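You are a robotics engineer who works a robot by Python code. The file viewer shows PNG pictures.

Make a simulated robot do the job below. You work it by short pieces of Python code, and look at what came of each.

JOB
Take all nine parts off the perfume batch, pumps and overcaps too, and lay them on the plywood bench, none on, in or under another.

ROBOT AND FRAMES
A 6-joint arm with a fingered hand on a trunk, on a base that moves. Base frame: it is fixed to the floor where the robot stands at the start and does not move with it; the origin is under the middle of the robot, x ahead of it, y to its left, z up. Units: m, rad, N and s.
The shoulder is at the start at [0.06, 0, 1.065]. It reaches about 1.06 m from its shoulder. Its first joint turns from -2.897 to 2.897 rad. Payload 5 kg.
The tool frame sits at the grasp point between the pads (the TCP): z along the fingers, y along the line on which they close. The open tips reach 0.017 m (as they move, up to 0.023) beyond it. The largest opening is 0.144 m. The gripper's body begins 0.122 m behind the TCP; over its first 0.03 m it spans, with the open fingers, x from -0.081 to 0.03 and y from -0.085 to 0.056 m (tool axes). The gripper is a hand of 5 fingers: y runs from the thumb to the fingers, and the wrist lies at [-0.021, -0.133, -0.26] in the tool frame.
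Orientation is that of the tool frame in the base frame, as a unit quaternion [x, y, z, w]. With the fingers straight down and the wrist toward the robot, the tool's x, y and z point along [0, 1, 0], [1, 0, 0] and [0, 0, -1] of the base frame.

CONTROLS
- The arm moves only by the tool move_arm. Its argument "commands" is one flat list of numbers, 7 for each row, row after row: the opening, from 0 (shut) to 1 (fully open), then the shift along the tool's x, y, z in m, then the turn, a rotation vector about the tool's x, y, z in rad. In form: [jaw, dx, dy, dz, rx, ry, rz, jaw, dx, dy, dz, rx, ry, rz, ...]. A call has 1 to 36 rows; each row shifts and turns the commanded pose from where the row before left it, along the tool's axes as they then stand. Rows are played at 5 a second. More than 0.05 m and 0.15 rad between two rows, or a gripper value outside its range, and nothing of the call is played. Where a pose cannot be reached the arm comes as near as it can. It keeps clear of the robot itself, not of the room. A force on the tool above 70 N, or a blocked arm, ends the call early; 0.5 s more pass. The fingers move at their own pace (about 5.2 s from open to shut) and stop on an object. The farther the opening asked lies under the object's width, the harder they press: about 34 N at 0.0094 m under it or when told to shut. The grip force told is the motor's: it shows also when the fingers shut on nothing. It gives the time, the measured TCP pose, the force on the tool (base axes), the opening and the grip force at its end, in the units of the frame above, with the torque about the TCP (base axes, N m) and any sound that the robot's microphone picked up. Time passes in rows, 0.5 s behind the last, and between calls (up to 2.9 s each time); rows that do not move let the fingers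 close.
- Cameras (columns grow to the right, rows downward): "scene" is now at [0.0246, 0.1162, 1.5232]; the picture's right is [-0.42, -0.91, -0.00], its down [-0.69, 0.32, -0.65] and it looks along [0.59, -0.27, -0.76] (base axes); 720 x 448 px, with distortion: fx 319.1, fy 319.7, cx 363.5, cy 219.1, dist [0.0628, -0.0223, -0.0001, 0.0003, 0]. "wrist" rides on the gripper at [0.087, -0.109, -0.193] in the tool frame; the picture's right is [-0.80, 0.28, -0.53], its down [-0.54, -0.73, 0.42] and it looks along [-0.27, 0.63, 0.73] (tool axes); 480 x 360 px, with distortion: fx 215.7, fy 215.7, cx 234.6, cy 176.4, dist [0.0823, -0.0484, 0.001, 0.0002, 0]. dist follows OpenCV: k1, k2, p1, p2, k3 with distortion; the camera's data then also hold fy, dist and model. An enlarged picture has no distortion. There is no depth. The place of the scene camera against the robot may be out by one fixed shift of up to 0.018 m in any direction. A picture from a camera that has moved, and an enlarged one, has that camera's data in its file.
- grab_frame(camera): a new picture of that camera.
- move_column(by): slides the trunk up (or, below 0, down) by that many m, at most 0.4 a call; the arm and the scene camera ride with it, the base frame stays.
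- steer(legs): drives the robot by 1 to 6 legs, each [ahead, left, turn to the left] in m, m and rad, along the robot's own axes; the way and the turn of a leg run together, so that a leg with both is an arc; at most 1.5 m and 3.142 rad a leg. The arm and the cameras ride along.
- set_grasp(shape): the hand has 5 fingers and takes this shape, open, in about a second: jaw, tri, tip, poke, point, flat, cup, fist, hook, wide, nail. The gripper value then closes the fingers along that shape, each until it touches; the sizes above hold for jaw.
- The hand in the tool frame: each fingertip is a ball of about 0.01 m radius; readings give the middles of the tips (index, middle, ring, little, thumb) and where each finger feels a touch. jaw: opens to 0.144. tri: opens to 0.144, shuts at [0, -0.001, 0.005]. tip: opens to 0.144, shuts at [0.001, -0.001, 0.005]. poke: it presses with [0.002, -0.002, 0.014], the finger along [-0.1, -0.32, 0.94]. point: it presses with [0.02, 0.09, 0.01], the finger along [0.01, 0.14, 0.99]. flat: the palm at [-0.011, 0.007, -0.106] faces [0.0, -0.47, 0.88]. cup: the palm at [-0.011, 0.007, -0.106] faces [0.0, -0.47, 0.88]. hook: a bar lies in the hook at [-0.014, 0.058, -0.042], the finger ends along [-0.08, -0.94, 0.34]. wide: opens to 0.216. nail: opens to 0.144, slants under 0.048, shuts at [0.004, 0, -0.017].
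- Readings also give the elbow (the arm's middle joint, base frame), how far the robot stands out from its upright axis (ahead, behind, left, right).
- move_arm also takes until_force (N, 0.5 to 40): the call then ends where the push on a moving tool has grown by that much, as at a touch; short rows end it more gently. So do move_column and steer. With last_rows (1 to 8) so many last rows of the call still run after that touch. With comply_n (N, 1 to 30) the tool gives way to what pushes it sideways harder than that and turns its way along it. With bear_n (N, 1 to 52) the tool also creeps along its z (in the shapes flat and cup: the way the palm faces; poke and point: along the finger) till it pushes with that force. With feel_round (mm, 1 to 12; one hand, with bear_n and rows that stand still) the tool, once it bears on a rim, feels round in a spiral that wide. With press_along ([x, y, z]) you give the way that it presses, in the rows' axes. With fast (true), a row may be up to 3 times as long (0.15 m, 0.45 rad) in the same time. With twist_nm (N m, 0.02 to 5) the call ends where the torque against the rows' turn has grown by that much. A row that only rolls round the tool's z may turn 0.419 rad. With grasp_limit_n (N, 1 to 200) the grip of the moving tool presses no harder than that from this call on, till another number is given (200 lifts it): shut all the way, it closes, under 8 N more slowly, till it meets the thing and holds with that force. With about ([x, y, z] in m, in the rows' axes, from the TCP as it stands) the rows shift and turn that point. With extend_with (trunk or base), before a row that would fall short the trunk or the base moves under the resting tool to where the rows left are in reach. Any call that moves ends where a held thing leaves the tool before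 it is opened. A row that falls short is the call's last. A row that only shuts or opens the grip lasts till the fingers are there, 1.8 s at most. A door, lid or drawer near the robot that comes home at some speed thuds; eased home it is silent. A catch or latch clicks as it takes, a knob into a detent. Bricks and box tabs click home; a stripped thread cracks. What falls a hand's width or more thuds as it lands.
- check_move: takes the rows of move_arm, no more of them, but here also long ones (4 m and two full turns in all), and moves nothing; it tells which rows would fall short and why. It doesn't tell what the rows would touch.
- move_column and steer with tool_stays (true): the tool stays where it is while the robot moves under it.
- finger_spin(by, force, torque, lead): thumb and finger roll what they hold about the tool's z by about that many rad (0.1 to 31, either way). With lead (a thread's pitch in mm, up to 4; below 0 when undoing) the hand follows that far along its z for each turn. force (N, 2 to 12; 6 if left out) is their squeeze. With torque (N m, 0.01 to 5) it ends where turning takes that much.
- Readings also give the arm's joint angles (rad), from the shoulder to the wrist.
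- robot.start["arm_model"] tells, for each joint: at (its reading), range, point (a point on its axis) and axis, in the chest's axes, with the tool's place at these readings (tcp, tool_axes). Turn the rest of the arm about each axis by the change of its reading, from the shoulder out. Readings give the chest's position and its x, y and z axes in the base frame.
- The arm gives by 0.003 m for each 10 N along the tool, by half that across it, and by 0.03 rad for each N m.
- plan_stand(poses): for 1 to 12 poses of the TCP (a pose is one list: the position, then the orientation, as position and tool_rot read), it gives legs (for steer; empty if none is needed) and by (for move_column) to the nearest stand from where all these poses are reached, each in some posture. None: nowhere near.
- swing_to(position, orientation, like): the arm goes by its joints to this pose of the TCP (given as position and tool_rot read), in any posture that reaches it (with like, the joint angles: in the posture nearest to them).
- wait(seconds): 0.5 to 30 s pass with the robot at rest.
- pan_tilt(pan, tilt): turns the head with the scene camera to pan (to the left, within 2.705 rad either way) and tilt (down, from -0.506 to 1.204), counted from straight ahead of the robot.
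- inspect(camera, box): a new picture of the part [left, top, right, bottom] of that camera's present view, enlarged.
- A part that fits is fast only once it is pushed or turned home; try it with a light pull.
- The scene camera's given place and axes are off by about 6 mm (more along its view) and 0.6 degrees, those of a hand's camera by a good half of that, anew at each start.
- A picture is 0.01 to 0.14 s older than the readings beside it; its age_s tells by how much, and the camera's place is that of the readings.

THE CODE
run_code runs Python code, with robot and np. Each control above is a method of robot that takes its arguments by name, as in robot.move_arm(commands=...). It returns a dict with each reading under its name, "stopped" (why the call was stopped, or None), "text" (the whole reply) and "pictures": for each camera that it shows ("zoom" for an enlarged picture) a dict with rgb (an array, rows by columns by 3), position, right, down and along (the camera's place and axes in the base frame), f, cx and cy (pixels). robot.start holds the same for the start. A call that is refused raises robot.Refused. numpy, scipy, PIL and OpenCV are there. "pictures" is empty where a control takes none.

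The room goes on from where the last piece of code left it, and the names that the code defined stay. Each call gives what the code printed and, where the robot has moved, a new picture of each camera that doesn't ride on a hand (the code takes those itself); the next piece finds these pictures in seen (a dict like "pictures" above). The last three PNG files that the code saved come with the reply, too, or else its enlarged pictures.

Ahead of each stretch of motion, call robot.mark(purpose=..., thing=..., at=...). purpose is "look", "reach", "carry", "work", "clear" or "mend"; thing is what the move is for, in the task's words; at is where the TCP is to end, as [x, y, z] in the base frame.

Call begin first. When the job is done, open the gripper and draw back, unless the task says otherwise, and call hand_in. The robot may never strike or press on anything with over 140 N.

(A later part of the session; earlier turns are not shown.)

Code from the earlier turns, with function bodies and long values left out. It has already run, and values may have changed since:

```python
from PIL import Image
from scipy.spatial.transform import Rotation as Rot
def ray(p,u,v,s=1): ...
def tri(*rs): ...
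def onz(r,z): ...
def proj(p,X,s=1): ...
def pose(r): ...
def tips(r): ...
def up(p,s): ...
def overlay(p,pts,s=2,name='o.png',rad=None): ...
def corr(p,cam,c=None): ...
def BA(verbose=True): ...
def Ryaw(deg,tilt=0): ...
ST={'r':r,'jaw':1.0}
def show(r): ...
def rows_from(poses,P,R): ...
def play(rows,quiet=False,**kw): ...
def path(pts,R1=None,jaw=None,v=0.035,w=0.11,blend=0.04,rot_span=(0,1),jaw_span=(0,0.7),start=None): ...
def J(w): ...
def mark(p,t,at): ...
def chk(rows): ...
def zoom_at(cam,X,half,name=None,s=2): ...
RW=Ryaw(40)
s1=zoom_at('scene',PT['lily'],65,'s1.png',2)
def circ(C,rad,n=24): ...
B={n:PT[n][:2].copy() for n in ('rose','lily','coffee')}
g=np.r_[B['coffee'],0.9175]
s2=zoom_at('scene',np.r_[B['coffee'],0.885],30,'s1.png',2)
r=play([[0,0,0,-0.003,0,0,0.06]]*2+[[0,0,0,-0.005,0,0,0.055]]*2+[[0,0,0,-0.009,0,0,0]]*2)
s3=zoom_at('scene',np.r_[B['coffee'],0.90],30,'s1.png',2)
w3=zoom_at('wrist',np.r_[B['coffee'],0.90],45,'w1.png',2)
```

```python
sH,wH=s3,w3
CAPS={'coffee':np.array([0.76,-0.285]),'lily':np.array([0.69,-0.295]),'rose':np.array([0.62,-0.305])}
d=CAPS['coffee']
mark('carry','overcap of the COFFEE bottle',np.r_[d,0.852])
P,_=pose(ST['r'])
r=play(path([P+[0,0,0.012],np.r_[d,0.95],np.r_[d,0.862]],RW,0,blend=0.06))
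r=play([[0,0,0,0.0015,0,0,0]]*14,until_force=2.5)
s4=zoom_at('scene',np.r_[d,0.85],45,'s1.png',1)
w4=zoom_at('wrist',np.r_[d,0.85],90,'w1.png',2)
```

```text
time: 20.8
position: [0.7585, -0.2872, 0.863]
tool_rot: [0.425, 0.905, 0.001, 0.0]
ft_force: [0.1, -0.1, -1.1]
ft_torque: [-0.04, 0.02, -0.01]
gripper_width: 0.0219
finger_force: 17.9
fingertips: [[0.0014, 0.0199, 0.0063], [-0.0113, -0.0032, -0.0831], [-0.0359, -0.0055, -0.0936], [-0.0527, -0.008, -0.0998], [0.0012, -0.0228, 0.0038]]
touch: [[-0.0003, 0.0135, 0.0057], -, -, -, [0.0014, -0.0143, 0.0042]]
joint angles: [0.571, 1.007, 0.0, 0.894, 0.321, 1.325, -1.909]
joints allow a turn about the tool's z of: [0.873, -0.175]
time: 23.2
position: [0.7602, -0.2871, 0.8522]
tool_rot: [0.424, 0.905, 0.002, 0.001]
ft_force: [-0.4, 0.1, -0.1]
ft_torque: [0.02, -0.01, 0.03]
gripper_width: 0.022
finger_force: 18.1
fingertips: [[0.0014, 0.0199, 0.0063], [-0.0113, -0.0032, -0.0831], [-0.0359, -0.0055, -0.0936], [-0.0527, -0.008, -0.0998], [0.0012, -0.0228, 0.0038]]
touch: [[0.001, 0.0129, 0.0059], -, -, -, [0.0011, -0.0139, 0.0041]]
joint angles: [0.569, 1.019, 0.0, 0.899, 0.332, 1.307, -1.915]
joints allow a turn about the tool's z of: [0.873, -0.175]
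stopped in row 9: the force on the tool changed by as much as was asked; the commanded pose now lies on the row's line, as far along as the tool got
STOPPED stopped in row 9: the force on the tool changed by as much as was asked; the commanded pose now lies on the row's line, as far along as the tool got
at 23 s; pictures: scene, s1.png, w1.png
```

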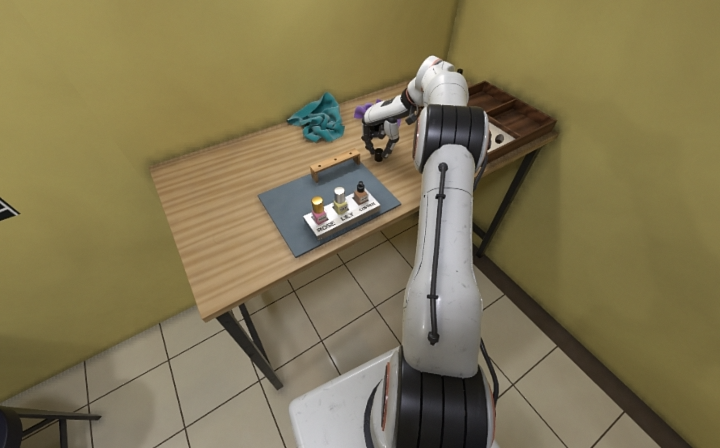

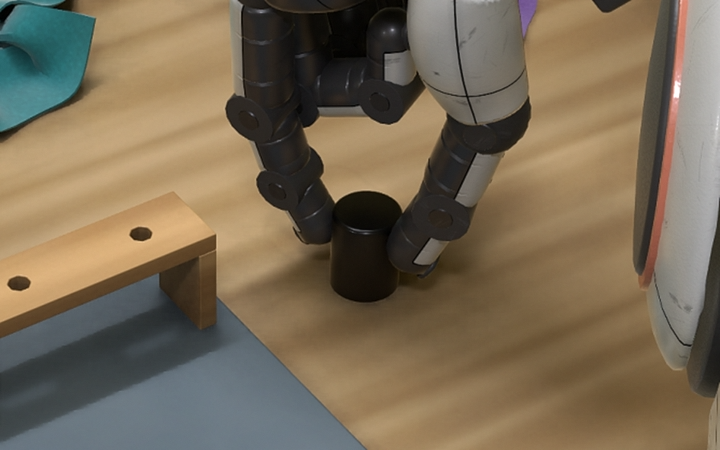

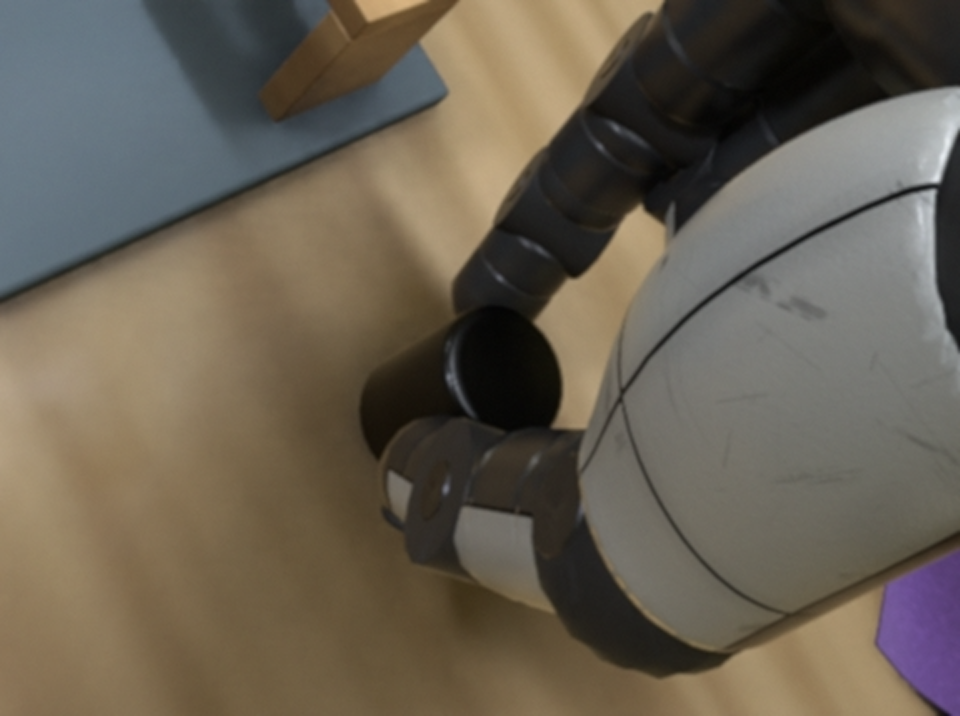

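```python
tz=robot.inspect(camera='scene', box=[460,80,570,170])['pictures']['zoom']; Image.fromarray(tz['rgb']).save('tray.png')
def brief(r):
    print('t',r['time'],'pos',r['position'],'F',r['ft_force'],r.get('mean force',''),'T',r['ft_torque'],'w',r['gripper_width'],'ff',r['finger_force'],'touch',r.get('touch',''),'heard',r.get('heard',''),'STOP' if r['stopped'] else '',r['stopped'] or '')
def go(*a,kw={},**k):
    r=play(path(*a,**k),quiet=True,**kw); brief(r)
    if r['stopped']: raise RuntimeError(r['stopped'])
    return r
def pl(rows,**kw):
    r=play(rows,quiet=True,**kw); brief(r); return r
P,_=pose(ST['r'])
mark('clear','overcap of the COFFEE bottle',P+[0,0,0.06])
pl([[J(0.05),0,0,0,0,0,0]])
g=np.r_[B['lily'],0.9175]
mark('reach','overcap of the LILY bottle',g)
go([np.r_[P[:2],0.975],np.r_[g[:2],0.985],np.r_[g[:2],0.94]],Ryaw(20),J(0.05),blend=0.05,rot_span=(0.2,0.9))
go([g],Ryaw(20),J(0.044),v=0.015)
pl([[0,0,0,0,0,0,0]],grasp_limit_n=18)
mark('work','overcap of the LILY bottle',g+[0,0,0.05])
r=pl([[0,0,0,-0.002,0,0,-0.03]]*2+[[0,0,0,-0.0008,0,0,-0.07]]*8,twist_nm=0.2)
s3=zoom_at('scene',np.r_[B['lily'],0.89],35,'s1.png',1)
w3=zoom_at('wrist',np.r_[B['lily'],0.89],60,'w1.png',2)
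```

```text
t 24.9 pos [0.7601, -0.2872, 0.8518] F [1.4, 0.5, 0.0] [-0.21, -0.15, 0.42] T [0.02, -0.04, -0.03] w 0.0499 ff 0.1 touch  heard   
t 28.1 pos [0.5799, -0.0794, 0.9393] F [0.2, 0.8, 0.0]  T [0.0, 0.03, 0.01] w 0.0499 ff 0.0 touch  heard   
t 29.4 pos [0.5815, -0.0802, 0.9179] F [-0.2, -0.7, 0.2]  T [-0.01, 0.01, 0.01] w 0.0422 ff 0.1 touch  heard   
t 30.9 pos [0.5817, -0.0798, 0.9175] F [0.5, 0.4, -0.4] [0.38, 0.07, -0.01] T [-0.03, -0.04, -0.04] w 0.0223 ff 17.5 touch [[0.0033, 0.0146, 0.0061], None, None, None, [-0.0003, -0.0149, 0.0039]] heard   
t 33.3 pos [0.5817, -0.081, 0.9285] F [-0.4, 0.6, 0.3]  T [0.02, -0.02, 0.02] w 0.0218 ff 17.8 touch [[0.0027, 0.0141, 0.0057], None, None, None, [-0.0023, -0.0137, 0.0046]] heard pop
at 33 s; pictures: scene, tray.png, s1.png, w1.png
```

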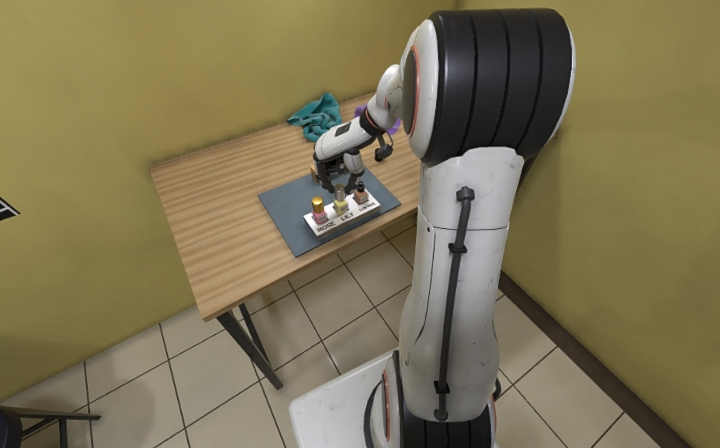

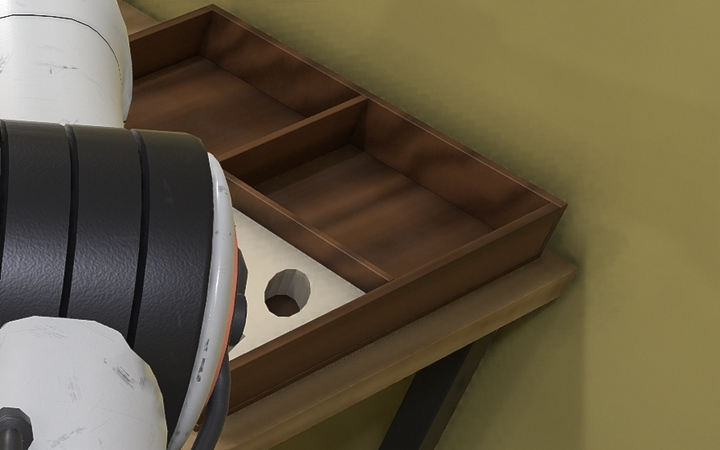

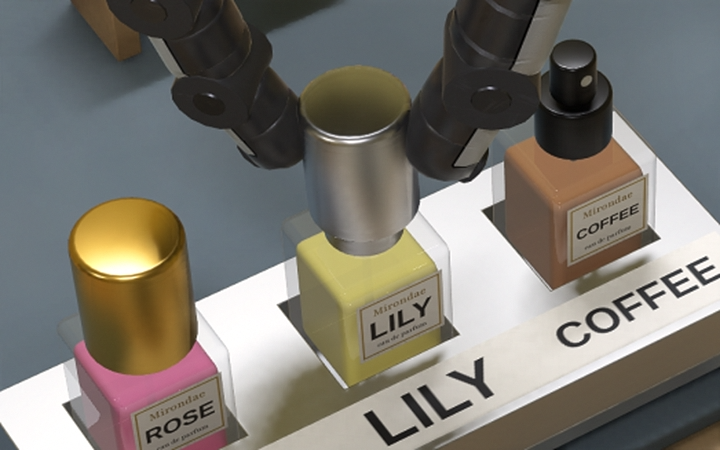

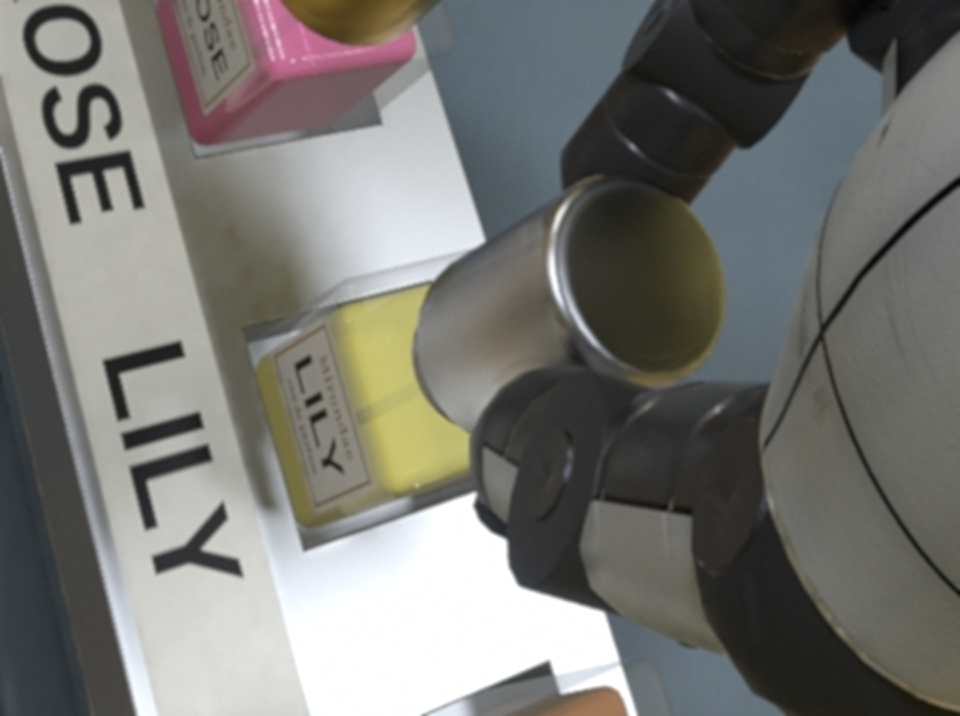

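```python
def cap_away(n):
    N=n.upper(); d=CAPS[n]
    pl([[0,0,0,-0.003,0,0,0.06]]*2+[[0,0,0,-0.005,0,0,0.06]]*2+[[0,0,0,-0.011,0,0,0.015]]*2)
    zoom_at('scene',np.r_[B[n],0.90],35,'s0.png',1)
    mark('carry',f'overcap of the {N} bottle',np.r_[d,0.852])
    P,_=pose(ST['r'])
    go([np.r_[P[:2],0.982],np.r_[d,0.965],np.r_[d,0.858]],RW,0,blend=0.06)
    return pl([[0,0,0,0.0015,0,0,0]]*9,until_force=2.5)
r=cap_away('lily')
s4=zoom_at('scene',np.r_[CAPS['lily'],0.85],45,'s1.png',1)
```

```text
t 35.1 pos [0.5824, -0.0814, 0.9667] F [-0.1, 0.2, -0.6]  T [-0.01, 0.01, -0.01] w 0.0223 ff 18.5 touch [[0.003, 0.0142, 0.0062], None, None, None, [0.0007, -0.0134, 0.0036]] heard   
t 38.0 pos [0.6897, -0.2947, 0.8575] F [-0.3, -0.6, -0.8]  T [-0.01, -0.01, 0.01] w 0.0223 ff 18.2 touch [[0.0021, 0.0135, 0.0064], None, None, None, [0.0001, -0.0143, 0.0043]] heard   
t 40.0 pos [0.6913, -0.2951, 0.8503] F [-0.2, -0.1, 1.0]  T [0.05, -0.03, 0.0] w 0.0223 ff 17.8 touch [[0.0027, 0.0141, 0.0061], None, None, None, [-0.0001, -0.015, 0.0037]] heard  STOP stopped in row 8: the force on the tool changed by as much as was asked; the commanded pose now lies on the row's line, as far along as the tool got
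at 40 s; pictures: scene, s0.png, s1.png
```

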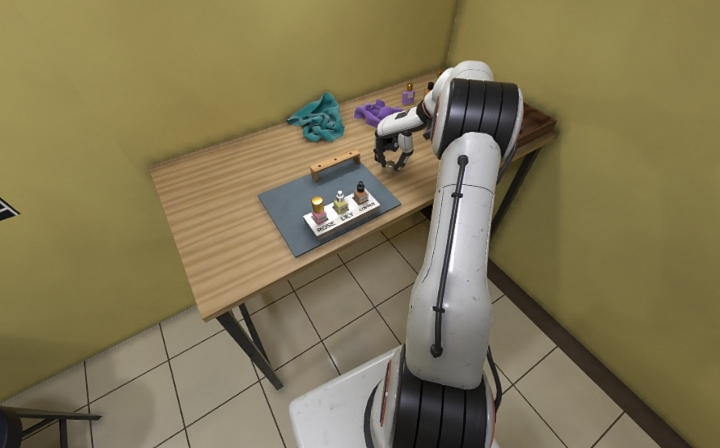

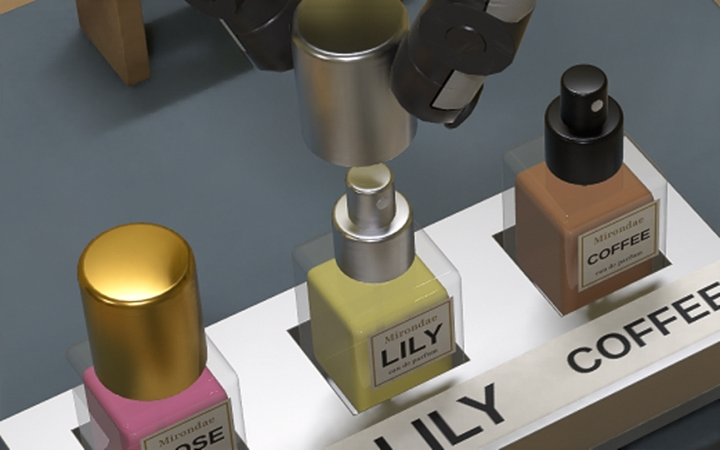

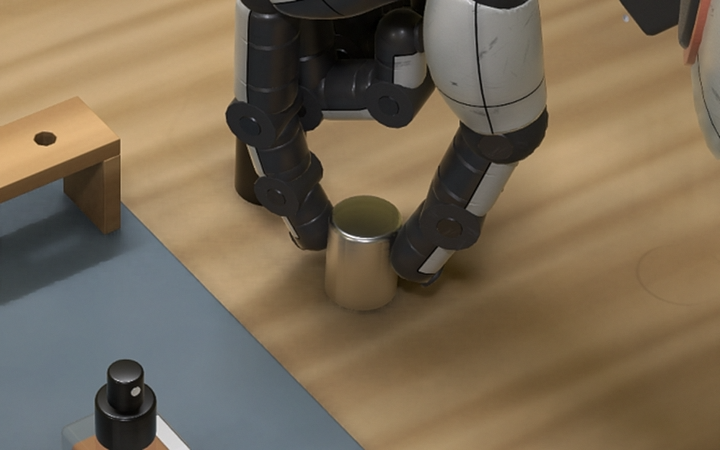

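```python
P,_=pose(ST['r'])
mark('clear','overcap of the LILY bottle',P+[0,0,0.06])
pl([[J(0.048),0,0,0,0,0,0]])
g=np.r_[B['rose'],0.9175]
mark('reach','overcap of the ROSE bottle',g)
go([np.r_[P[:2],0.975],np.r_[g[:2],0.985],np.r_[g[:2],0.945]],Ryaw(20),J(0.048),blend=0.05,rot_span=(0.2,0.9))
wR=zoom_at('wrist',np.r_[B['rose'],0.91],90); rR=ST['r']
go([g],Ryaw(20),J(0.044),v=0.015)
pl([[0,0,0,0,0,0,0]],grasp_limit_n=18)
mark('work','overcap of the ROSE bottle',g+[0,0,0.05])
r=pl([[0,0,0,-0.002,0,0,-0.03]]*2+[[0,0,0,-0.0008,0,0,-0.07]]*8,twist_nm=0.2)
s3=zoom_at('scene',np.r_[B['rose'],0.89],35,'s1.png',1)
w3=zoom_at('wrist',np.r_[B['rose'],0.89],60,'w1.png',2)
```

```text
t 41.7 pos [0.6913, -0.2952, 0.85] F [0.2, 0.6, -0.5] [0.02, 0.06, 0.53] T [0.02, -0.01, 0.01] w 0.0502 ff 0.1 touch  heard   
t 45.2 pos [0.572, -0.0161, 0.9448] F [-0.1, -0.4, -0.2]  T [0.04, -0.02, 0.03] w 0.0503 ff 0.0 touch  heard   
t 46.2 pos [0.5732, -0.0151, 0.9157] F [0.2, -0.7, 0.3]  T [0.01, 0.0, 0.0] w 0.0422 ff 0.1 touch  heard   
t 47.7 pos [0.5734, -0.0149, 0.9158] F [1.1, -0.5, 0.0] [0.31, 0.09, 0.17] T [0.06, -0.08, -0.04] w 0.023 ff 18.3 touch [[0.0017, 0.0133, 0.0061], None, None, None, [-0.0003, -0.0158, 0.0044]] heard   
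t 50.2 pos [0.5731, -0.016, 0.9262] F [-0.3, 0.1, -0.3]  T [0.0, 0.02, -0.02] w 0.0217 ff 17.5 touch [[0.0018, 0.0131, 0.0066], None, None, None, [-0.0014, -0.0151, 0.004]] heard pop
at 50 s; pictures: scene, s1.png, w1.png
```

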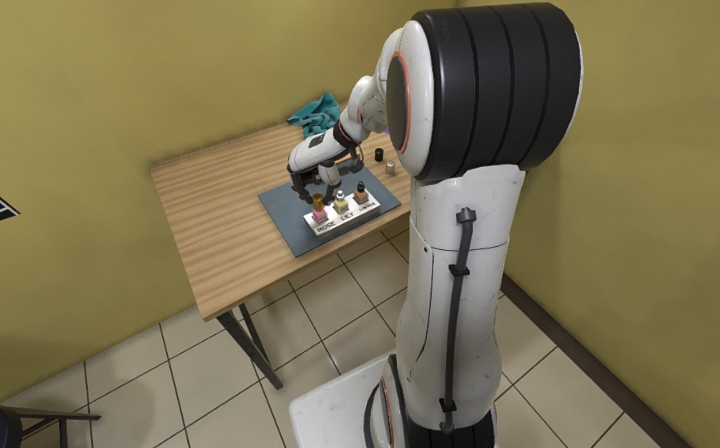

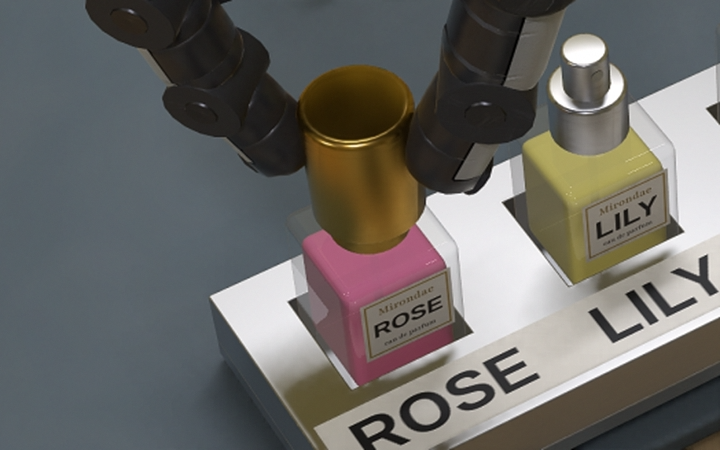

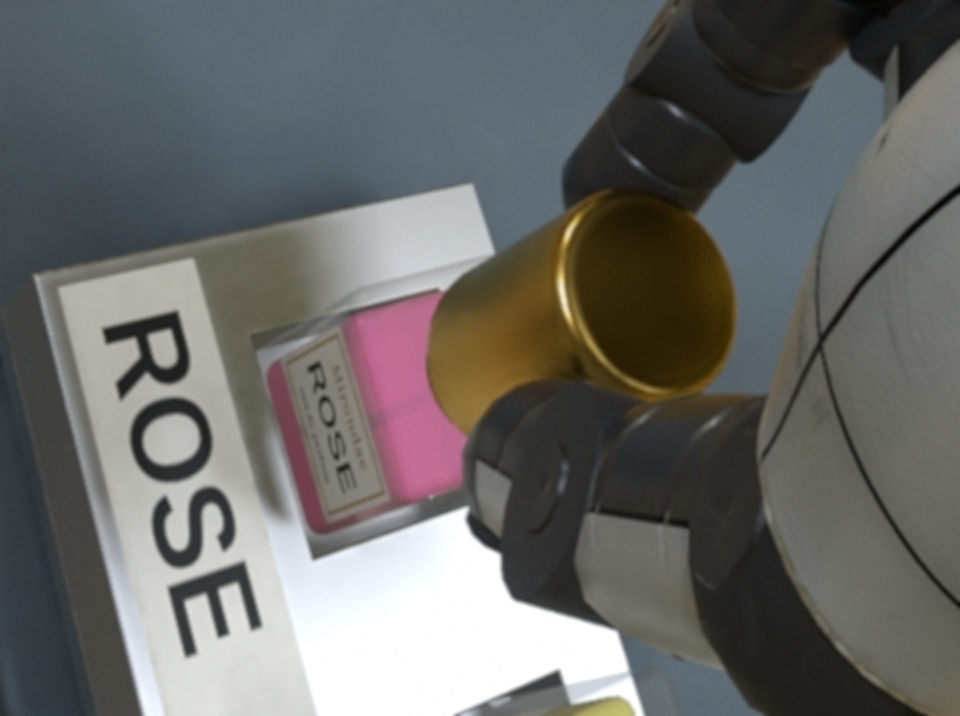

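```python
r=cap_away('rose')
s4=zoom_at('scene',np.r_[CAPS['rose'],0.85],45,'s1.png',1)
s5=zoom_at('scene',np.r_[B['lily'],0.90],36,'s2.png',2)
```

```text
t 51.9 pos [0.5733, -0.0149, 0.9643] F [-0.2, 0.0, -1.1]  T [0.05, -0.01, 0.01] w 0.0214 ff 17.9 touch [[0.0011, 0.0128, 0.0058], None, None, None, [-0.0012, -0.0145, 0.004]] heard   
t 55.3 pos [0.6198, -0.3077, 0.8573] F [0.6, -0.3, 0.0]  T [0.01, 0.01, 0.02] w 0.0214 ff 17.9 touch [[0.0019, 0.0124, 0.0058], None, None, None, [-0.0004, -0.0158, 0.0035]] heard   
t 57.5 pos [0.6188, -0.3078, 0.8469] F [-0.3, 0.6, 0.4]  T [0.0, -0.01, -0.04] w 0.0221 ff 17.8 touch [[0.0014, 0.0141, 0.006], None, None, None, [0.0017, -0.0157, 0.0042]] heard  STOP stopped in row 9: the force on the tool changed by as much as was asked; the commanded pose now lies on the row's line, as far along as the tool got
at 58 s; pictures: scene, s0.png, s1.png, s2.png
```

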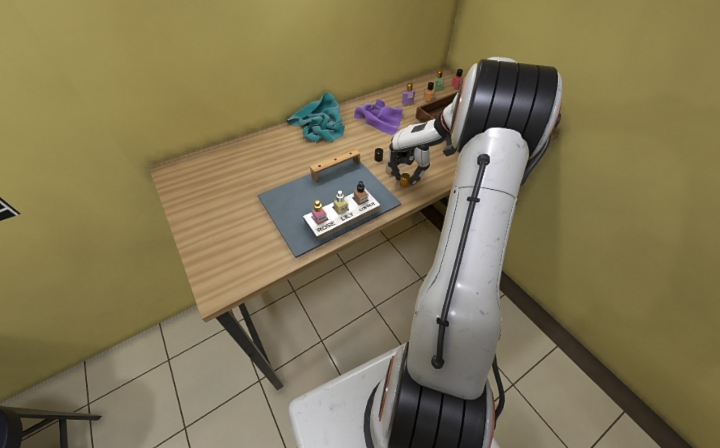

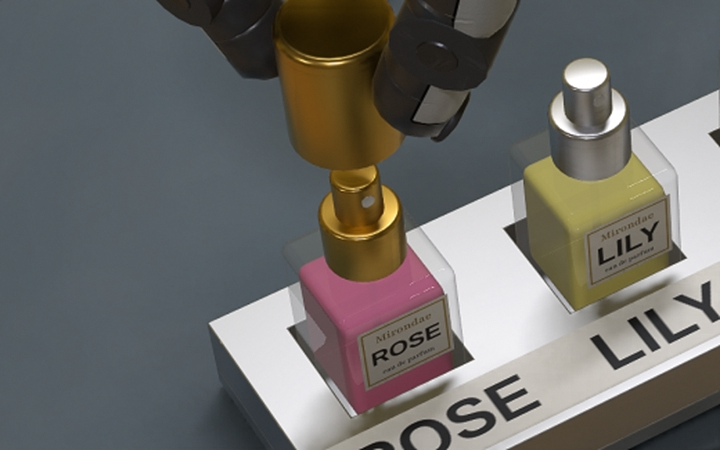

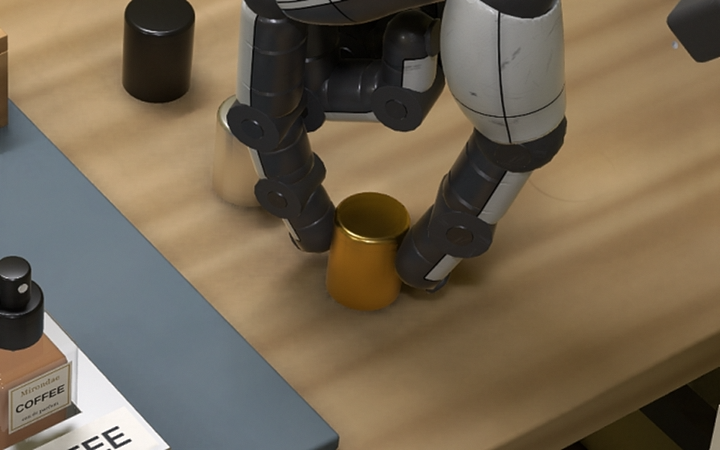

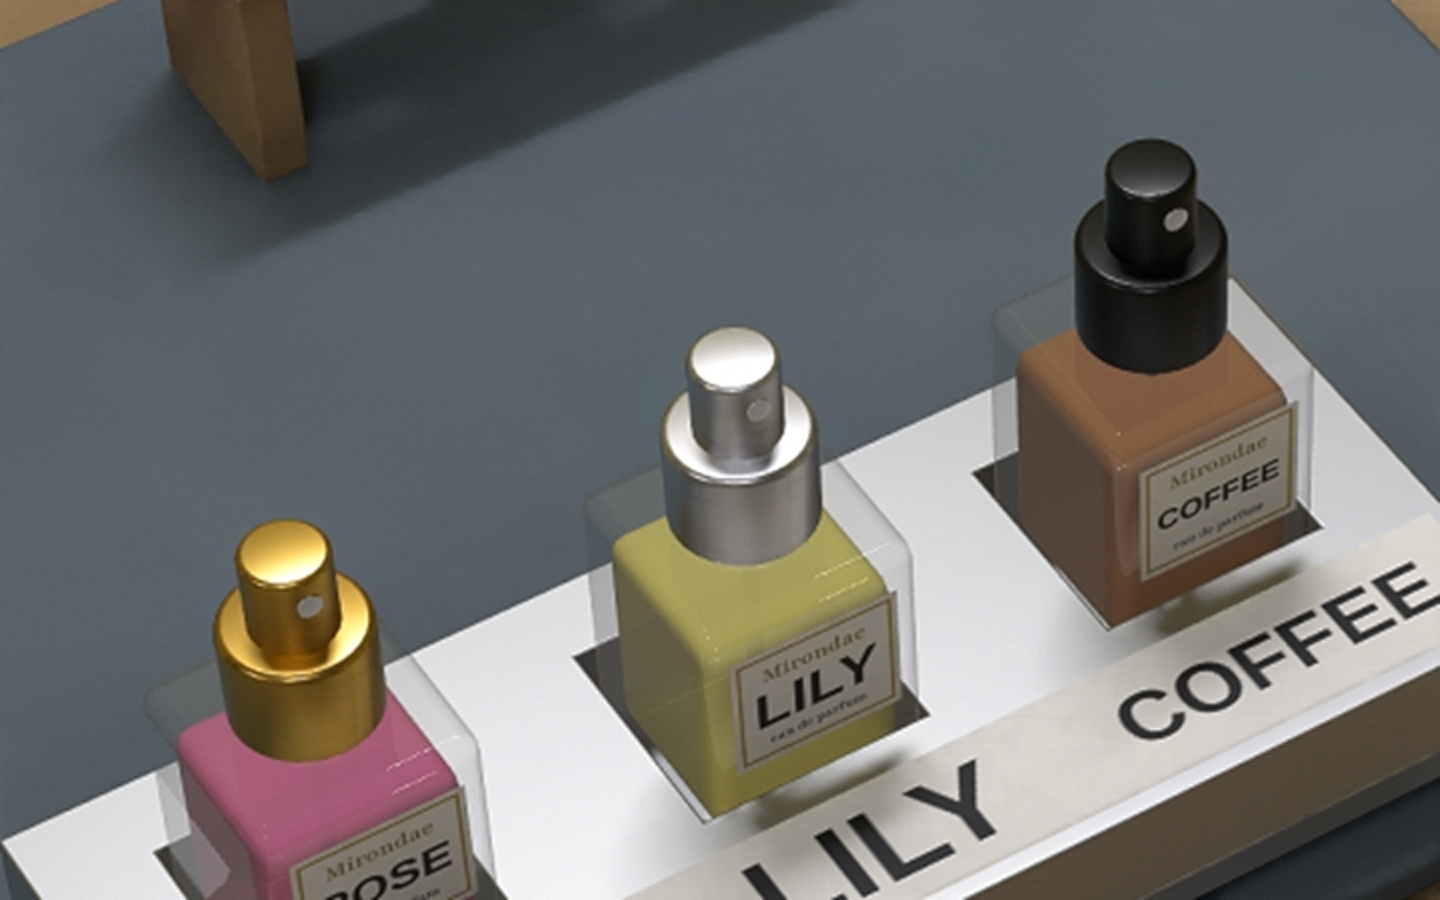

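```python
c5=corr(s5,'scene')
def z_on_axis(c,uv,s,xy):
    o,d=ray(c,*uv,s); t=((xy-o[:2])@d[:2])/(d[:2]@d[:2]); return o+t*d
for n,top,wd,cw,ctop,cbot,hbot in (('rose',(284,553),97,164,(296,627),(307,762),(293,653)),('lily',(734,358),94,158,(740,430),(744,565),(739,459)),('coffee',(1150,168),91,153,(1151,240),(1151,374),(1151,268))):
    X=z_on_axis(c5,top,2,B[n]); k=((X-c5['position'])@c5['along'])/c5['f']/2
    dirn=(B[n]-c5['position'][:2]);dirn/=np.linalg.norm(dirn)
    print(n,B[n],'top',X,'dia',wd*k,'collar',cw*k,'ctop',z_on_axis(c5,ctop,2,B[n]),'cbot',z_on_axis(c5,cbot,2,B[n]-dirn*cw*k/2)[2],'hbot',z_on_axis(c5,hbot,2,B[n]-dirn*wd*k/2)[2])
pts=[]
for n in ('lily','coffee'):
    pts+=circ(np.r_[B[n],0.9215],0.006,10)+circ(np.r_[B[n],0.9075],0.0103,12)
overlay(corr(wR,'wrist'),pts,3,'o2.png')
```

```text
rose [ 0.5731 -0.0164] top [ 0.5731 -0.0166  0.9205] dia 0.01228237371781825 collar 0.020766075151775185 ctop [ 0.5731 -0.0166  0.9066] cbot 0.8921809308248441 hbot 0.9084516121288265
lily [ 0.5823 -0.0807] top [ 0.5819 -0.0817  0.9196] dia 0.012245680341982597 collar 0.02058316483014096 ctop [ 0.5819 -0.0817  0.9061] cbot 0.8911069871788225 hbot 0.9070142825302445
coffee [ 0.5911 -0.1448] top [ 0.5909 -0.1454  0.9202] dia 0.012166962333780786 collar 0.020456541066686377 ctop [ 0.5909 -0.1454  0.9068] cbot 0.891416039353807 hbot 0.9074891683910441
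at 58 s; pictures: o2.png
```

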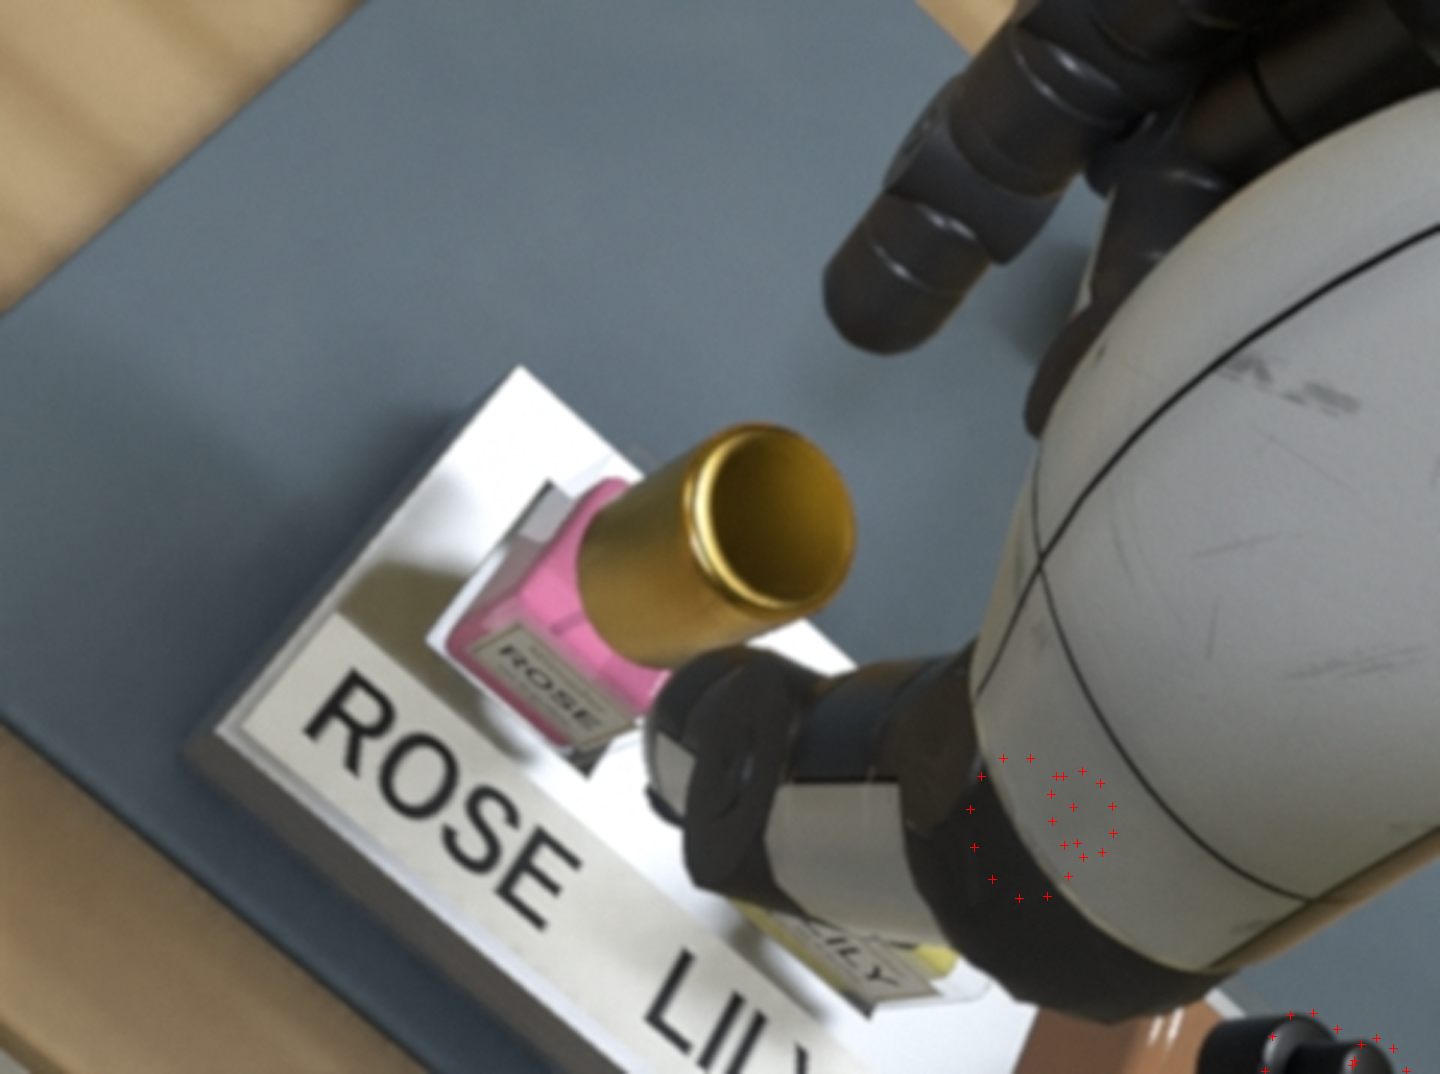

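```python
PC=np.array([0.0008,-0.0008,0.005])
def Rl(yaw,tilt=0): return Ryaw(yaw,tilt)@Rot.from_rotvec([-0.05,0,0]).as_matrix()
def tcp(X,R): return np.array(X)-R@PC
def pinch(r=None):
    T=tips(r or ST['r']); return (T[0]+T[4])/2
B['lily']=np.array([0.5819,-0.0815]);B['coffee']=np.array([0.5909,-0.1453]);B['rose']=np.array([0.5731,-0.0165])
P,_=pose(ST['r'])
mark('clear','overcap of the ROSE bottle',P+[0,0,0.06])
pl([[J(0.046),0,0,0,0,0,0]])
Rg=Rl(20); g=tcp(np.r_[B['coffee'],0.9165],Rg)
mark('reach','spray button of the COFFEE bottle',g)
go([np.r_[P[:2],0.97],np.r_[g[:2],0.975],g+[0,0,0.02]],Rg,J(0.028),blend=0.05,rot_span=(0.25,0.9),jaw_span=(0.3,0.7))
s6=zoom_at('scene',np.r_[B['coffee'],0.915],30); w6=zoom_at('wrist',np.r_[B['coffee'],0.915],45); r6=ST['r']
def ov(n,s,w,r):
    T=tips(r); pts=circ(np.r_[B[n],0.920],0.006,10)+circ(np.r_[B[n],0.9065],0.0103,12)
    overlay(corr(s,'scene'),pts+[T[0],T[4]],2,'o1.png'); overlay(corr(w,'wrist'),pts+[T[0],T[4]],2,'o2.png'); print(T[0],T[4],pinch(r))
ov('coffee',s6,w6,r6)
```

```text
t 59.2 pos [0.6189, -0.3079, 0.8465] F [-0.3, 0.1, 0.0] [-0.17, 0.09, 0.36] T [0.03, -0.01, -0.03] w 0.0468 ff 0.1 touch  heard   
t 61.9 pos [0.5913, -0.1445, 0.9428] F [0.9, 0.8, 0.1]  T [-0.05, 0.02, 0.0] w 0.0291 ff 0.2 touch  heard   
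[ 0.6136 -0.1354  0.9382] [ 0.5684 -0.1523  0.9369] [ 0.591  -0.1439  0.9376]
at 62 s; pictures: scene, o1.png, o2.png
```

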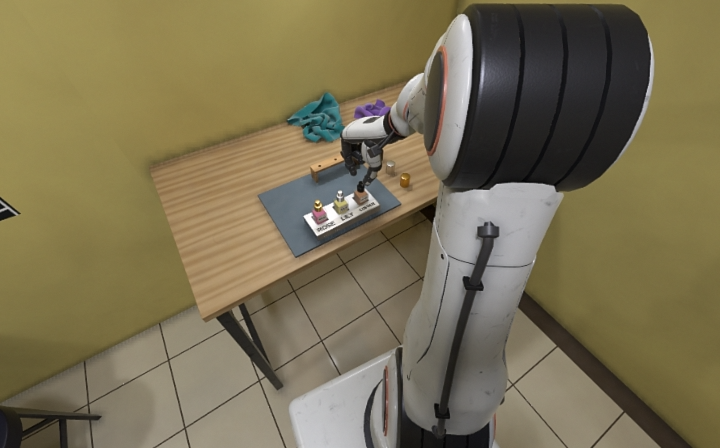

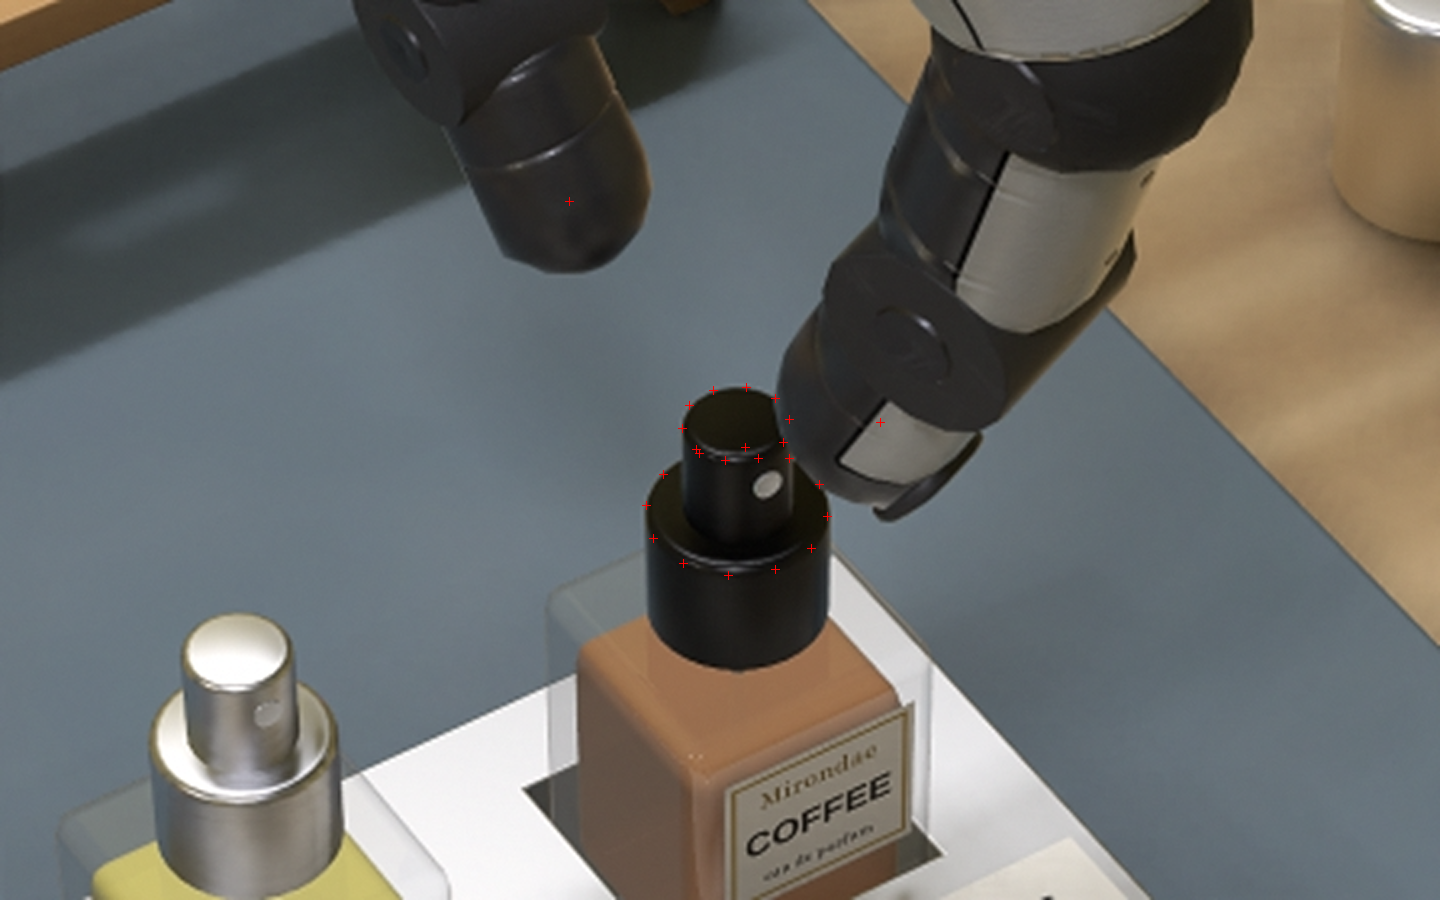

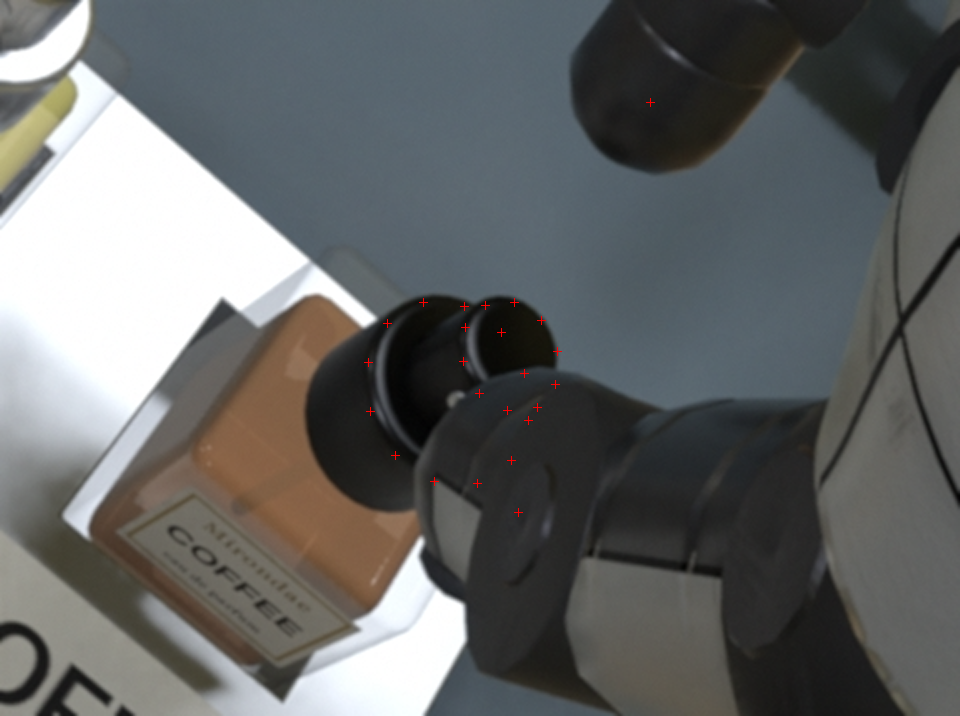

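```python
go([g],Rg,J(0.024),v=0.008)
print(pinch())
e=pinch()-np.r_[B['coffee'],0.9165]; print('err tool',Rg.T@e)
if np.abs((Rg.T@e)[[0,2]]).max()<0.0013:
    r=pl([[0,0,0,0,0,0,0]],grasp_limit_n=9); print(r['fingertips'])
s6=zoom_at('scene',np.r_[B['coffee'],0.915],30); w6=zoom_at('wrist',np.r_[B['coffee'],0.915],45); ov('coffee',s6,w6,ST['r'])
```

```text
t 63.3 pos [0.5919, -0.1469, 0.9217] F [0.7, -0.2, 0.8]  T [0.01, 0.01, -0.02] w 0.025 ff 0.1 touch  heard   
[ 0.5903 -0.1454  0.9163]
err tool [ 0.0001 -0.0006  0.0002]
t 65.0 pos [0.5918, -0.1466, 0.9219] F [0.8, 0.0, 0.4] [-0.22, 0.21, 0.16] T [-0.02, -0.01, 0.04] w 0.0062 ff 9.5 touch [[-0.0001, 0.009, 0.0049], None, None, None, [-0.0011, -0.0028, 0.0052]] heard   
[[0.0037, 0.0149, 0.0056], [-0.0136, -0.0056, -0.0753], [-0.0352, -0.0097, -0.0867], [-0.0511, -0.0099, -0.095], [-0.0025, -0.0106, 0.0042]]
[ 0.6048 -0.1379  0.9171] [ 0.5829 -0.1525  0.9171] [ 0.5938 -0.1452  0.9171]
at 65 s; pictures: scene, o1.png, o2.png
```

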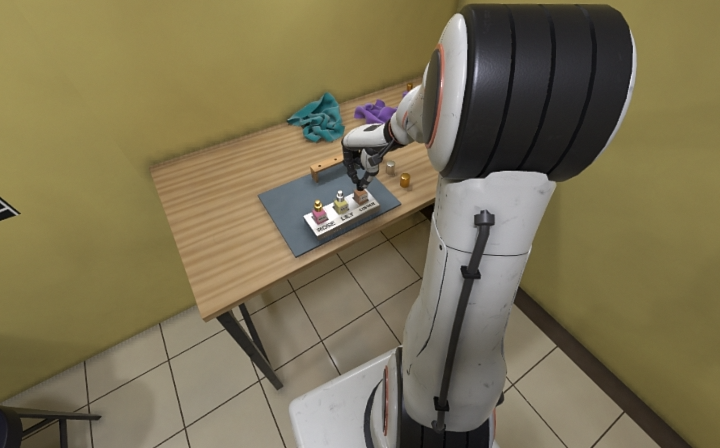

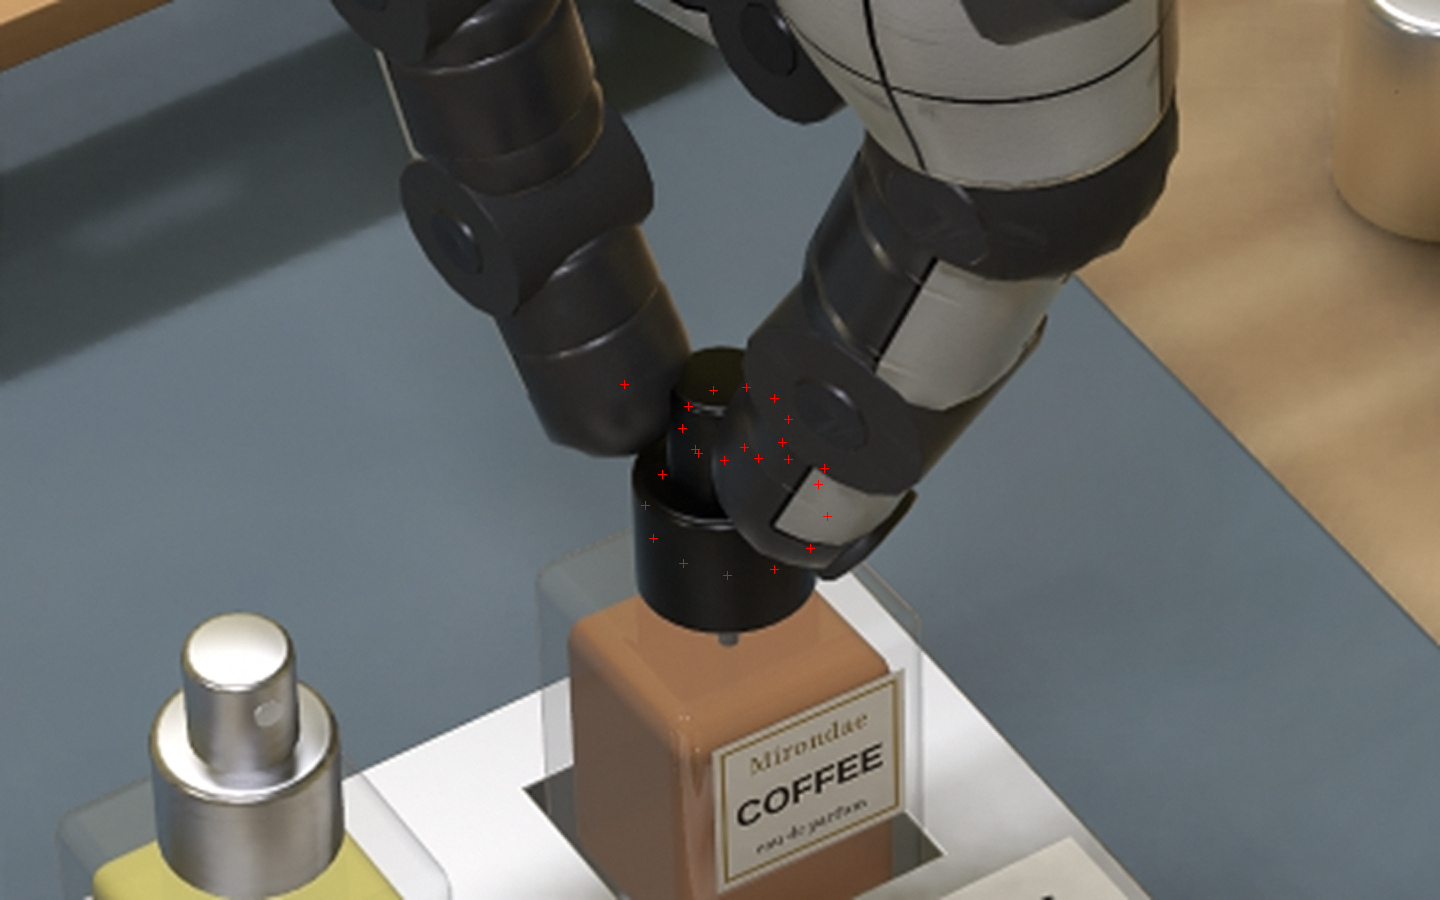

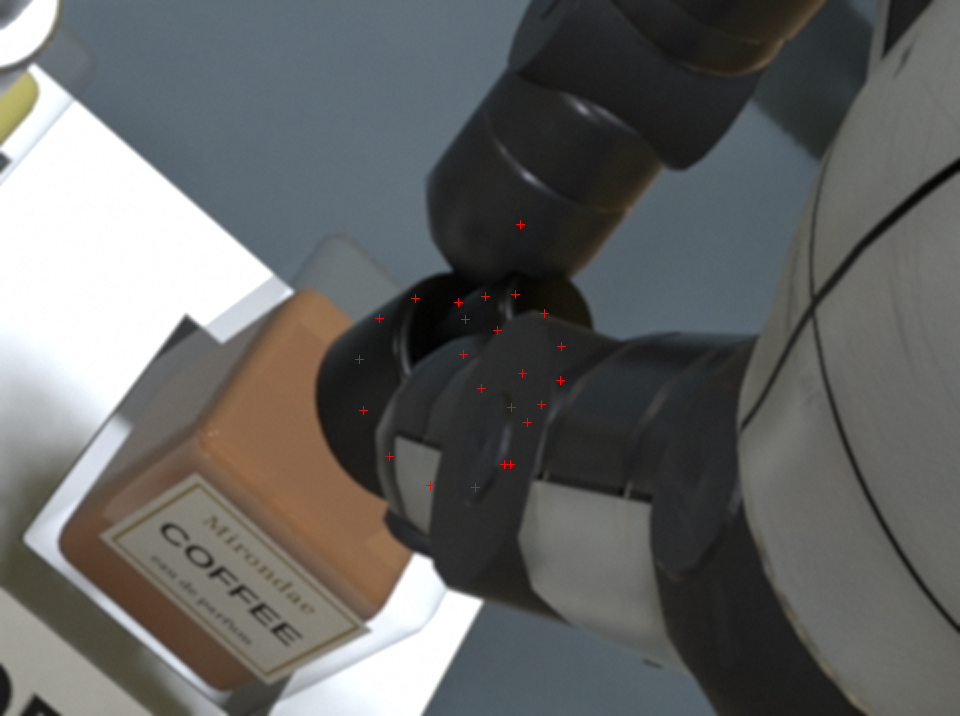

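```python
def held_point(r):
    t=r.get('touch')
    f=np.array(r['fingertips']); m=(f[0]+f[4])/2
    if t and t[0] is not None and t[4] is not None: return 0.5*m+0.25*(np.array(t[0])+np.array(t[4]))
    return m
def twist_rows(xy,steps,G=None,nfix=2):
    P,R=pose(ST['r']); G=held_point(ST['r']) if G is None else G
    X0=P+R@G; z=X0[2]; a=0; poses=[]
    for i,(dz,da) in enumerate(steps):
        z+=dz;a+=da; f=min(1,(i+1)/nfix); X=np.r_[X0[:2]*(1-f)+np.array(xy)*f,z]
        Rn=Rot.from_rotvec([0,0,a]).as_matrix()@R; poses.append((X-Rn@G,Rn,0))
    return rows_from(poses,P,R)
mark('work','spray button of the COFFEE bottle',g+[0,0,0.025])
r=pl(twist_rows(B['coffee'],[(0.001,0.03)]*2+[(0.0007,0.07)]*8),twist_nm=0.2); print(r['fingertips'])
s6=zoom_at('scene',np.r_[B['coffee'],0.90],30,'s1.png',2); w6=zoom_at('wrist',np.r_[B['coffee'],0.905],45,'w1.png',2)
```

```text
t 67.5 pos [0.5903, -0.1482, 0.9277] F [-1.1, -0.5, 0.0]  T [-0.01, 0.01, -0.01] w 0.0055 ff 0.0 touch  heard   
[[0.0023, 0.0095, 0.0037], [-0.012, -0.0033, -0.0833], [-0.0359, -0.0059, -0.0936], [-0.052, -0.0075, -0.0999], [-0.0015, -0.0071, 0.003]]
at 67 s; pictures: scene, s1.png, w1.png
```

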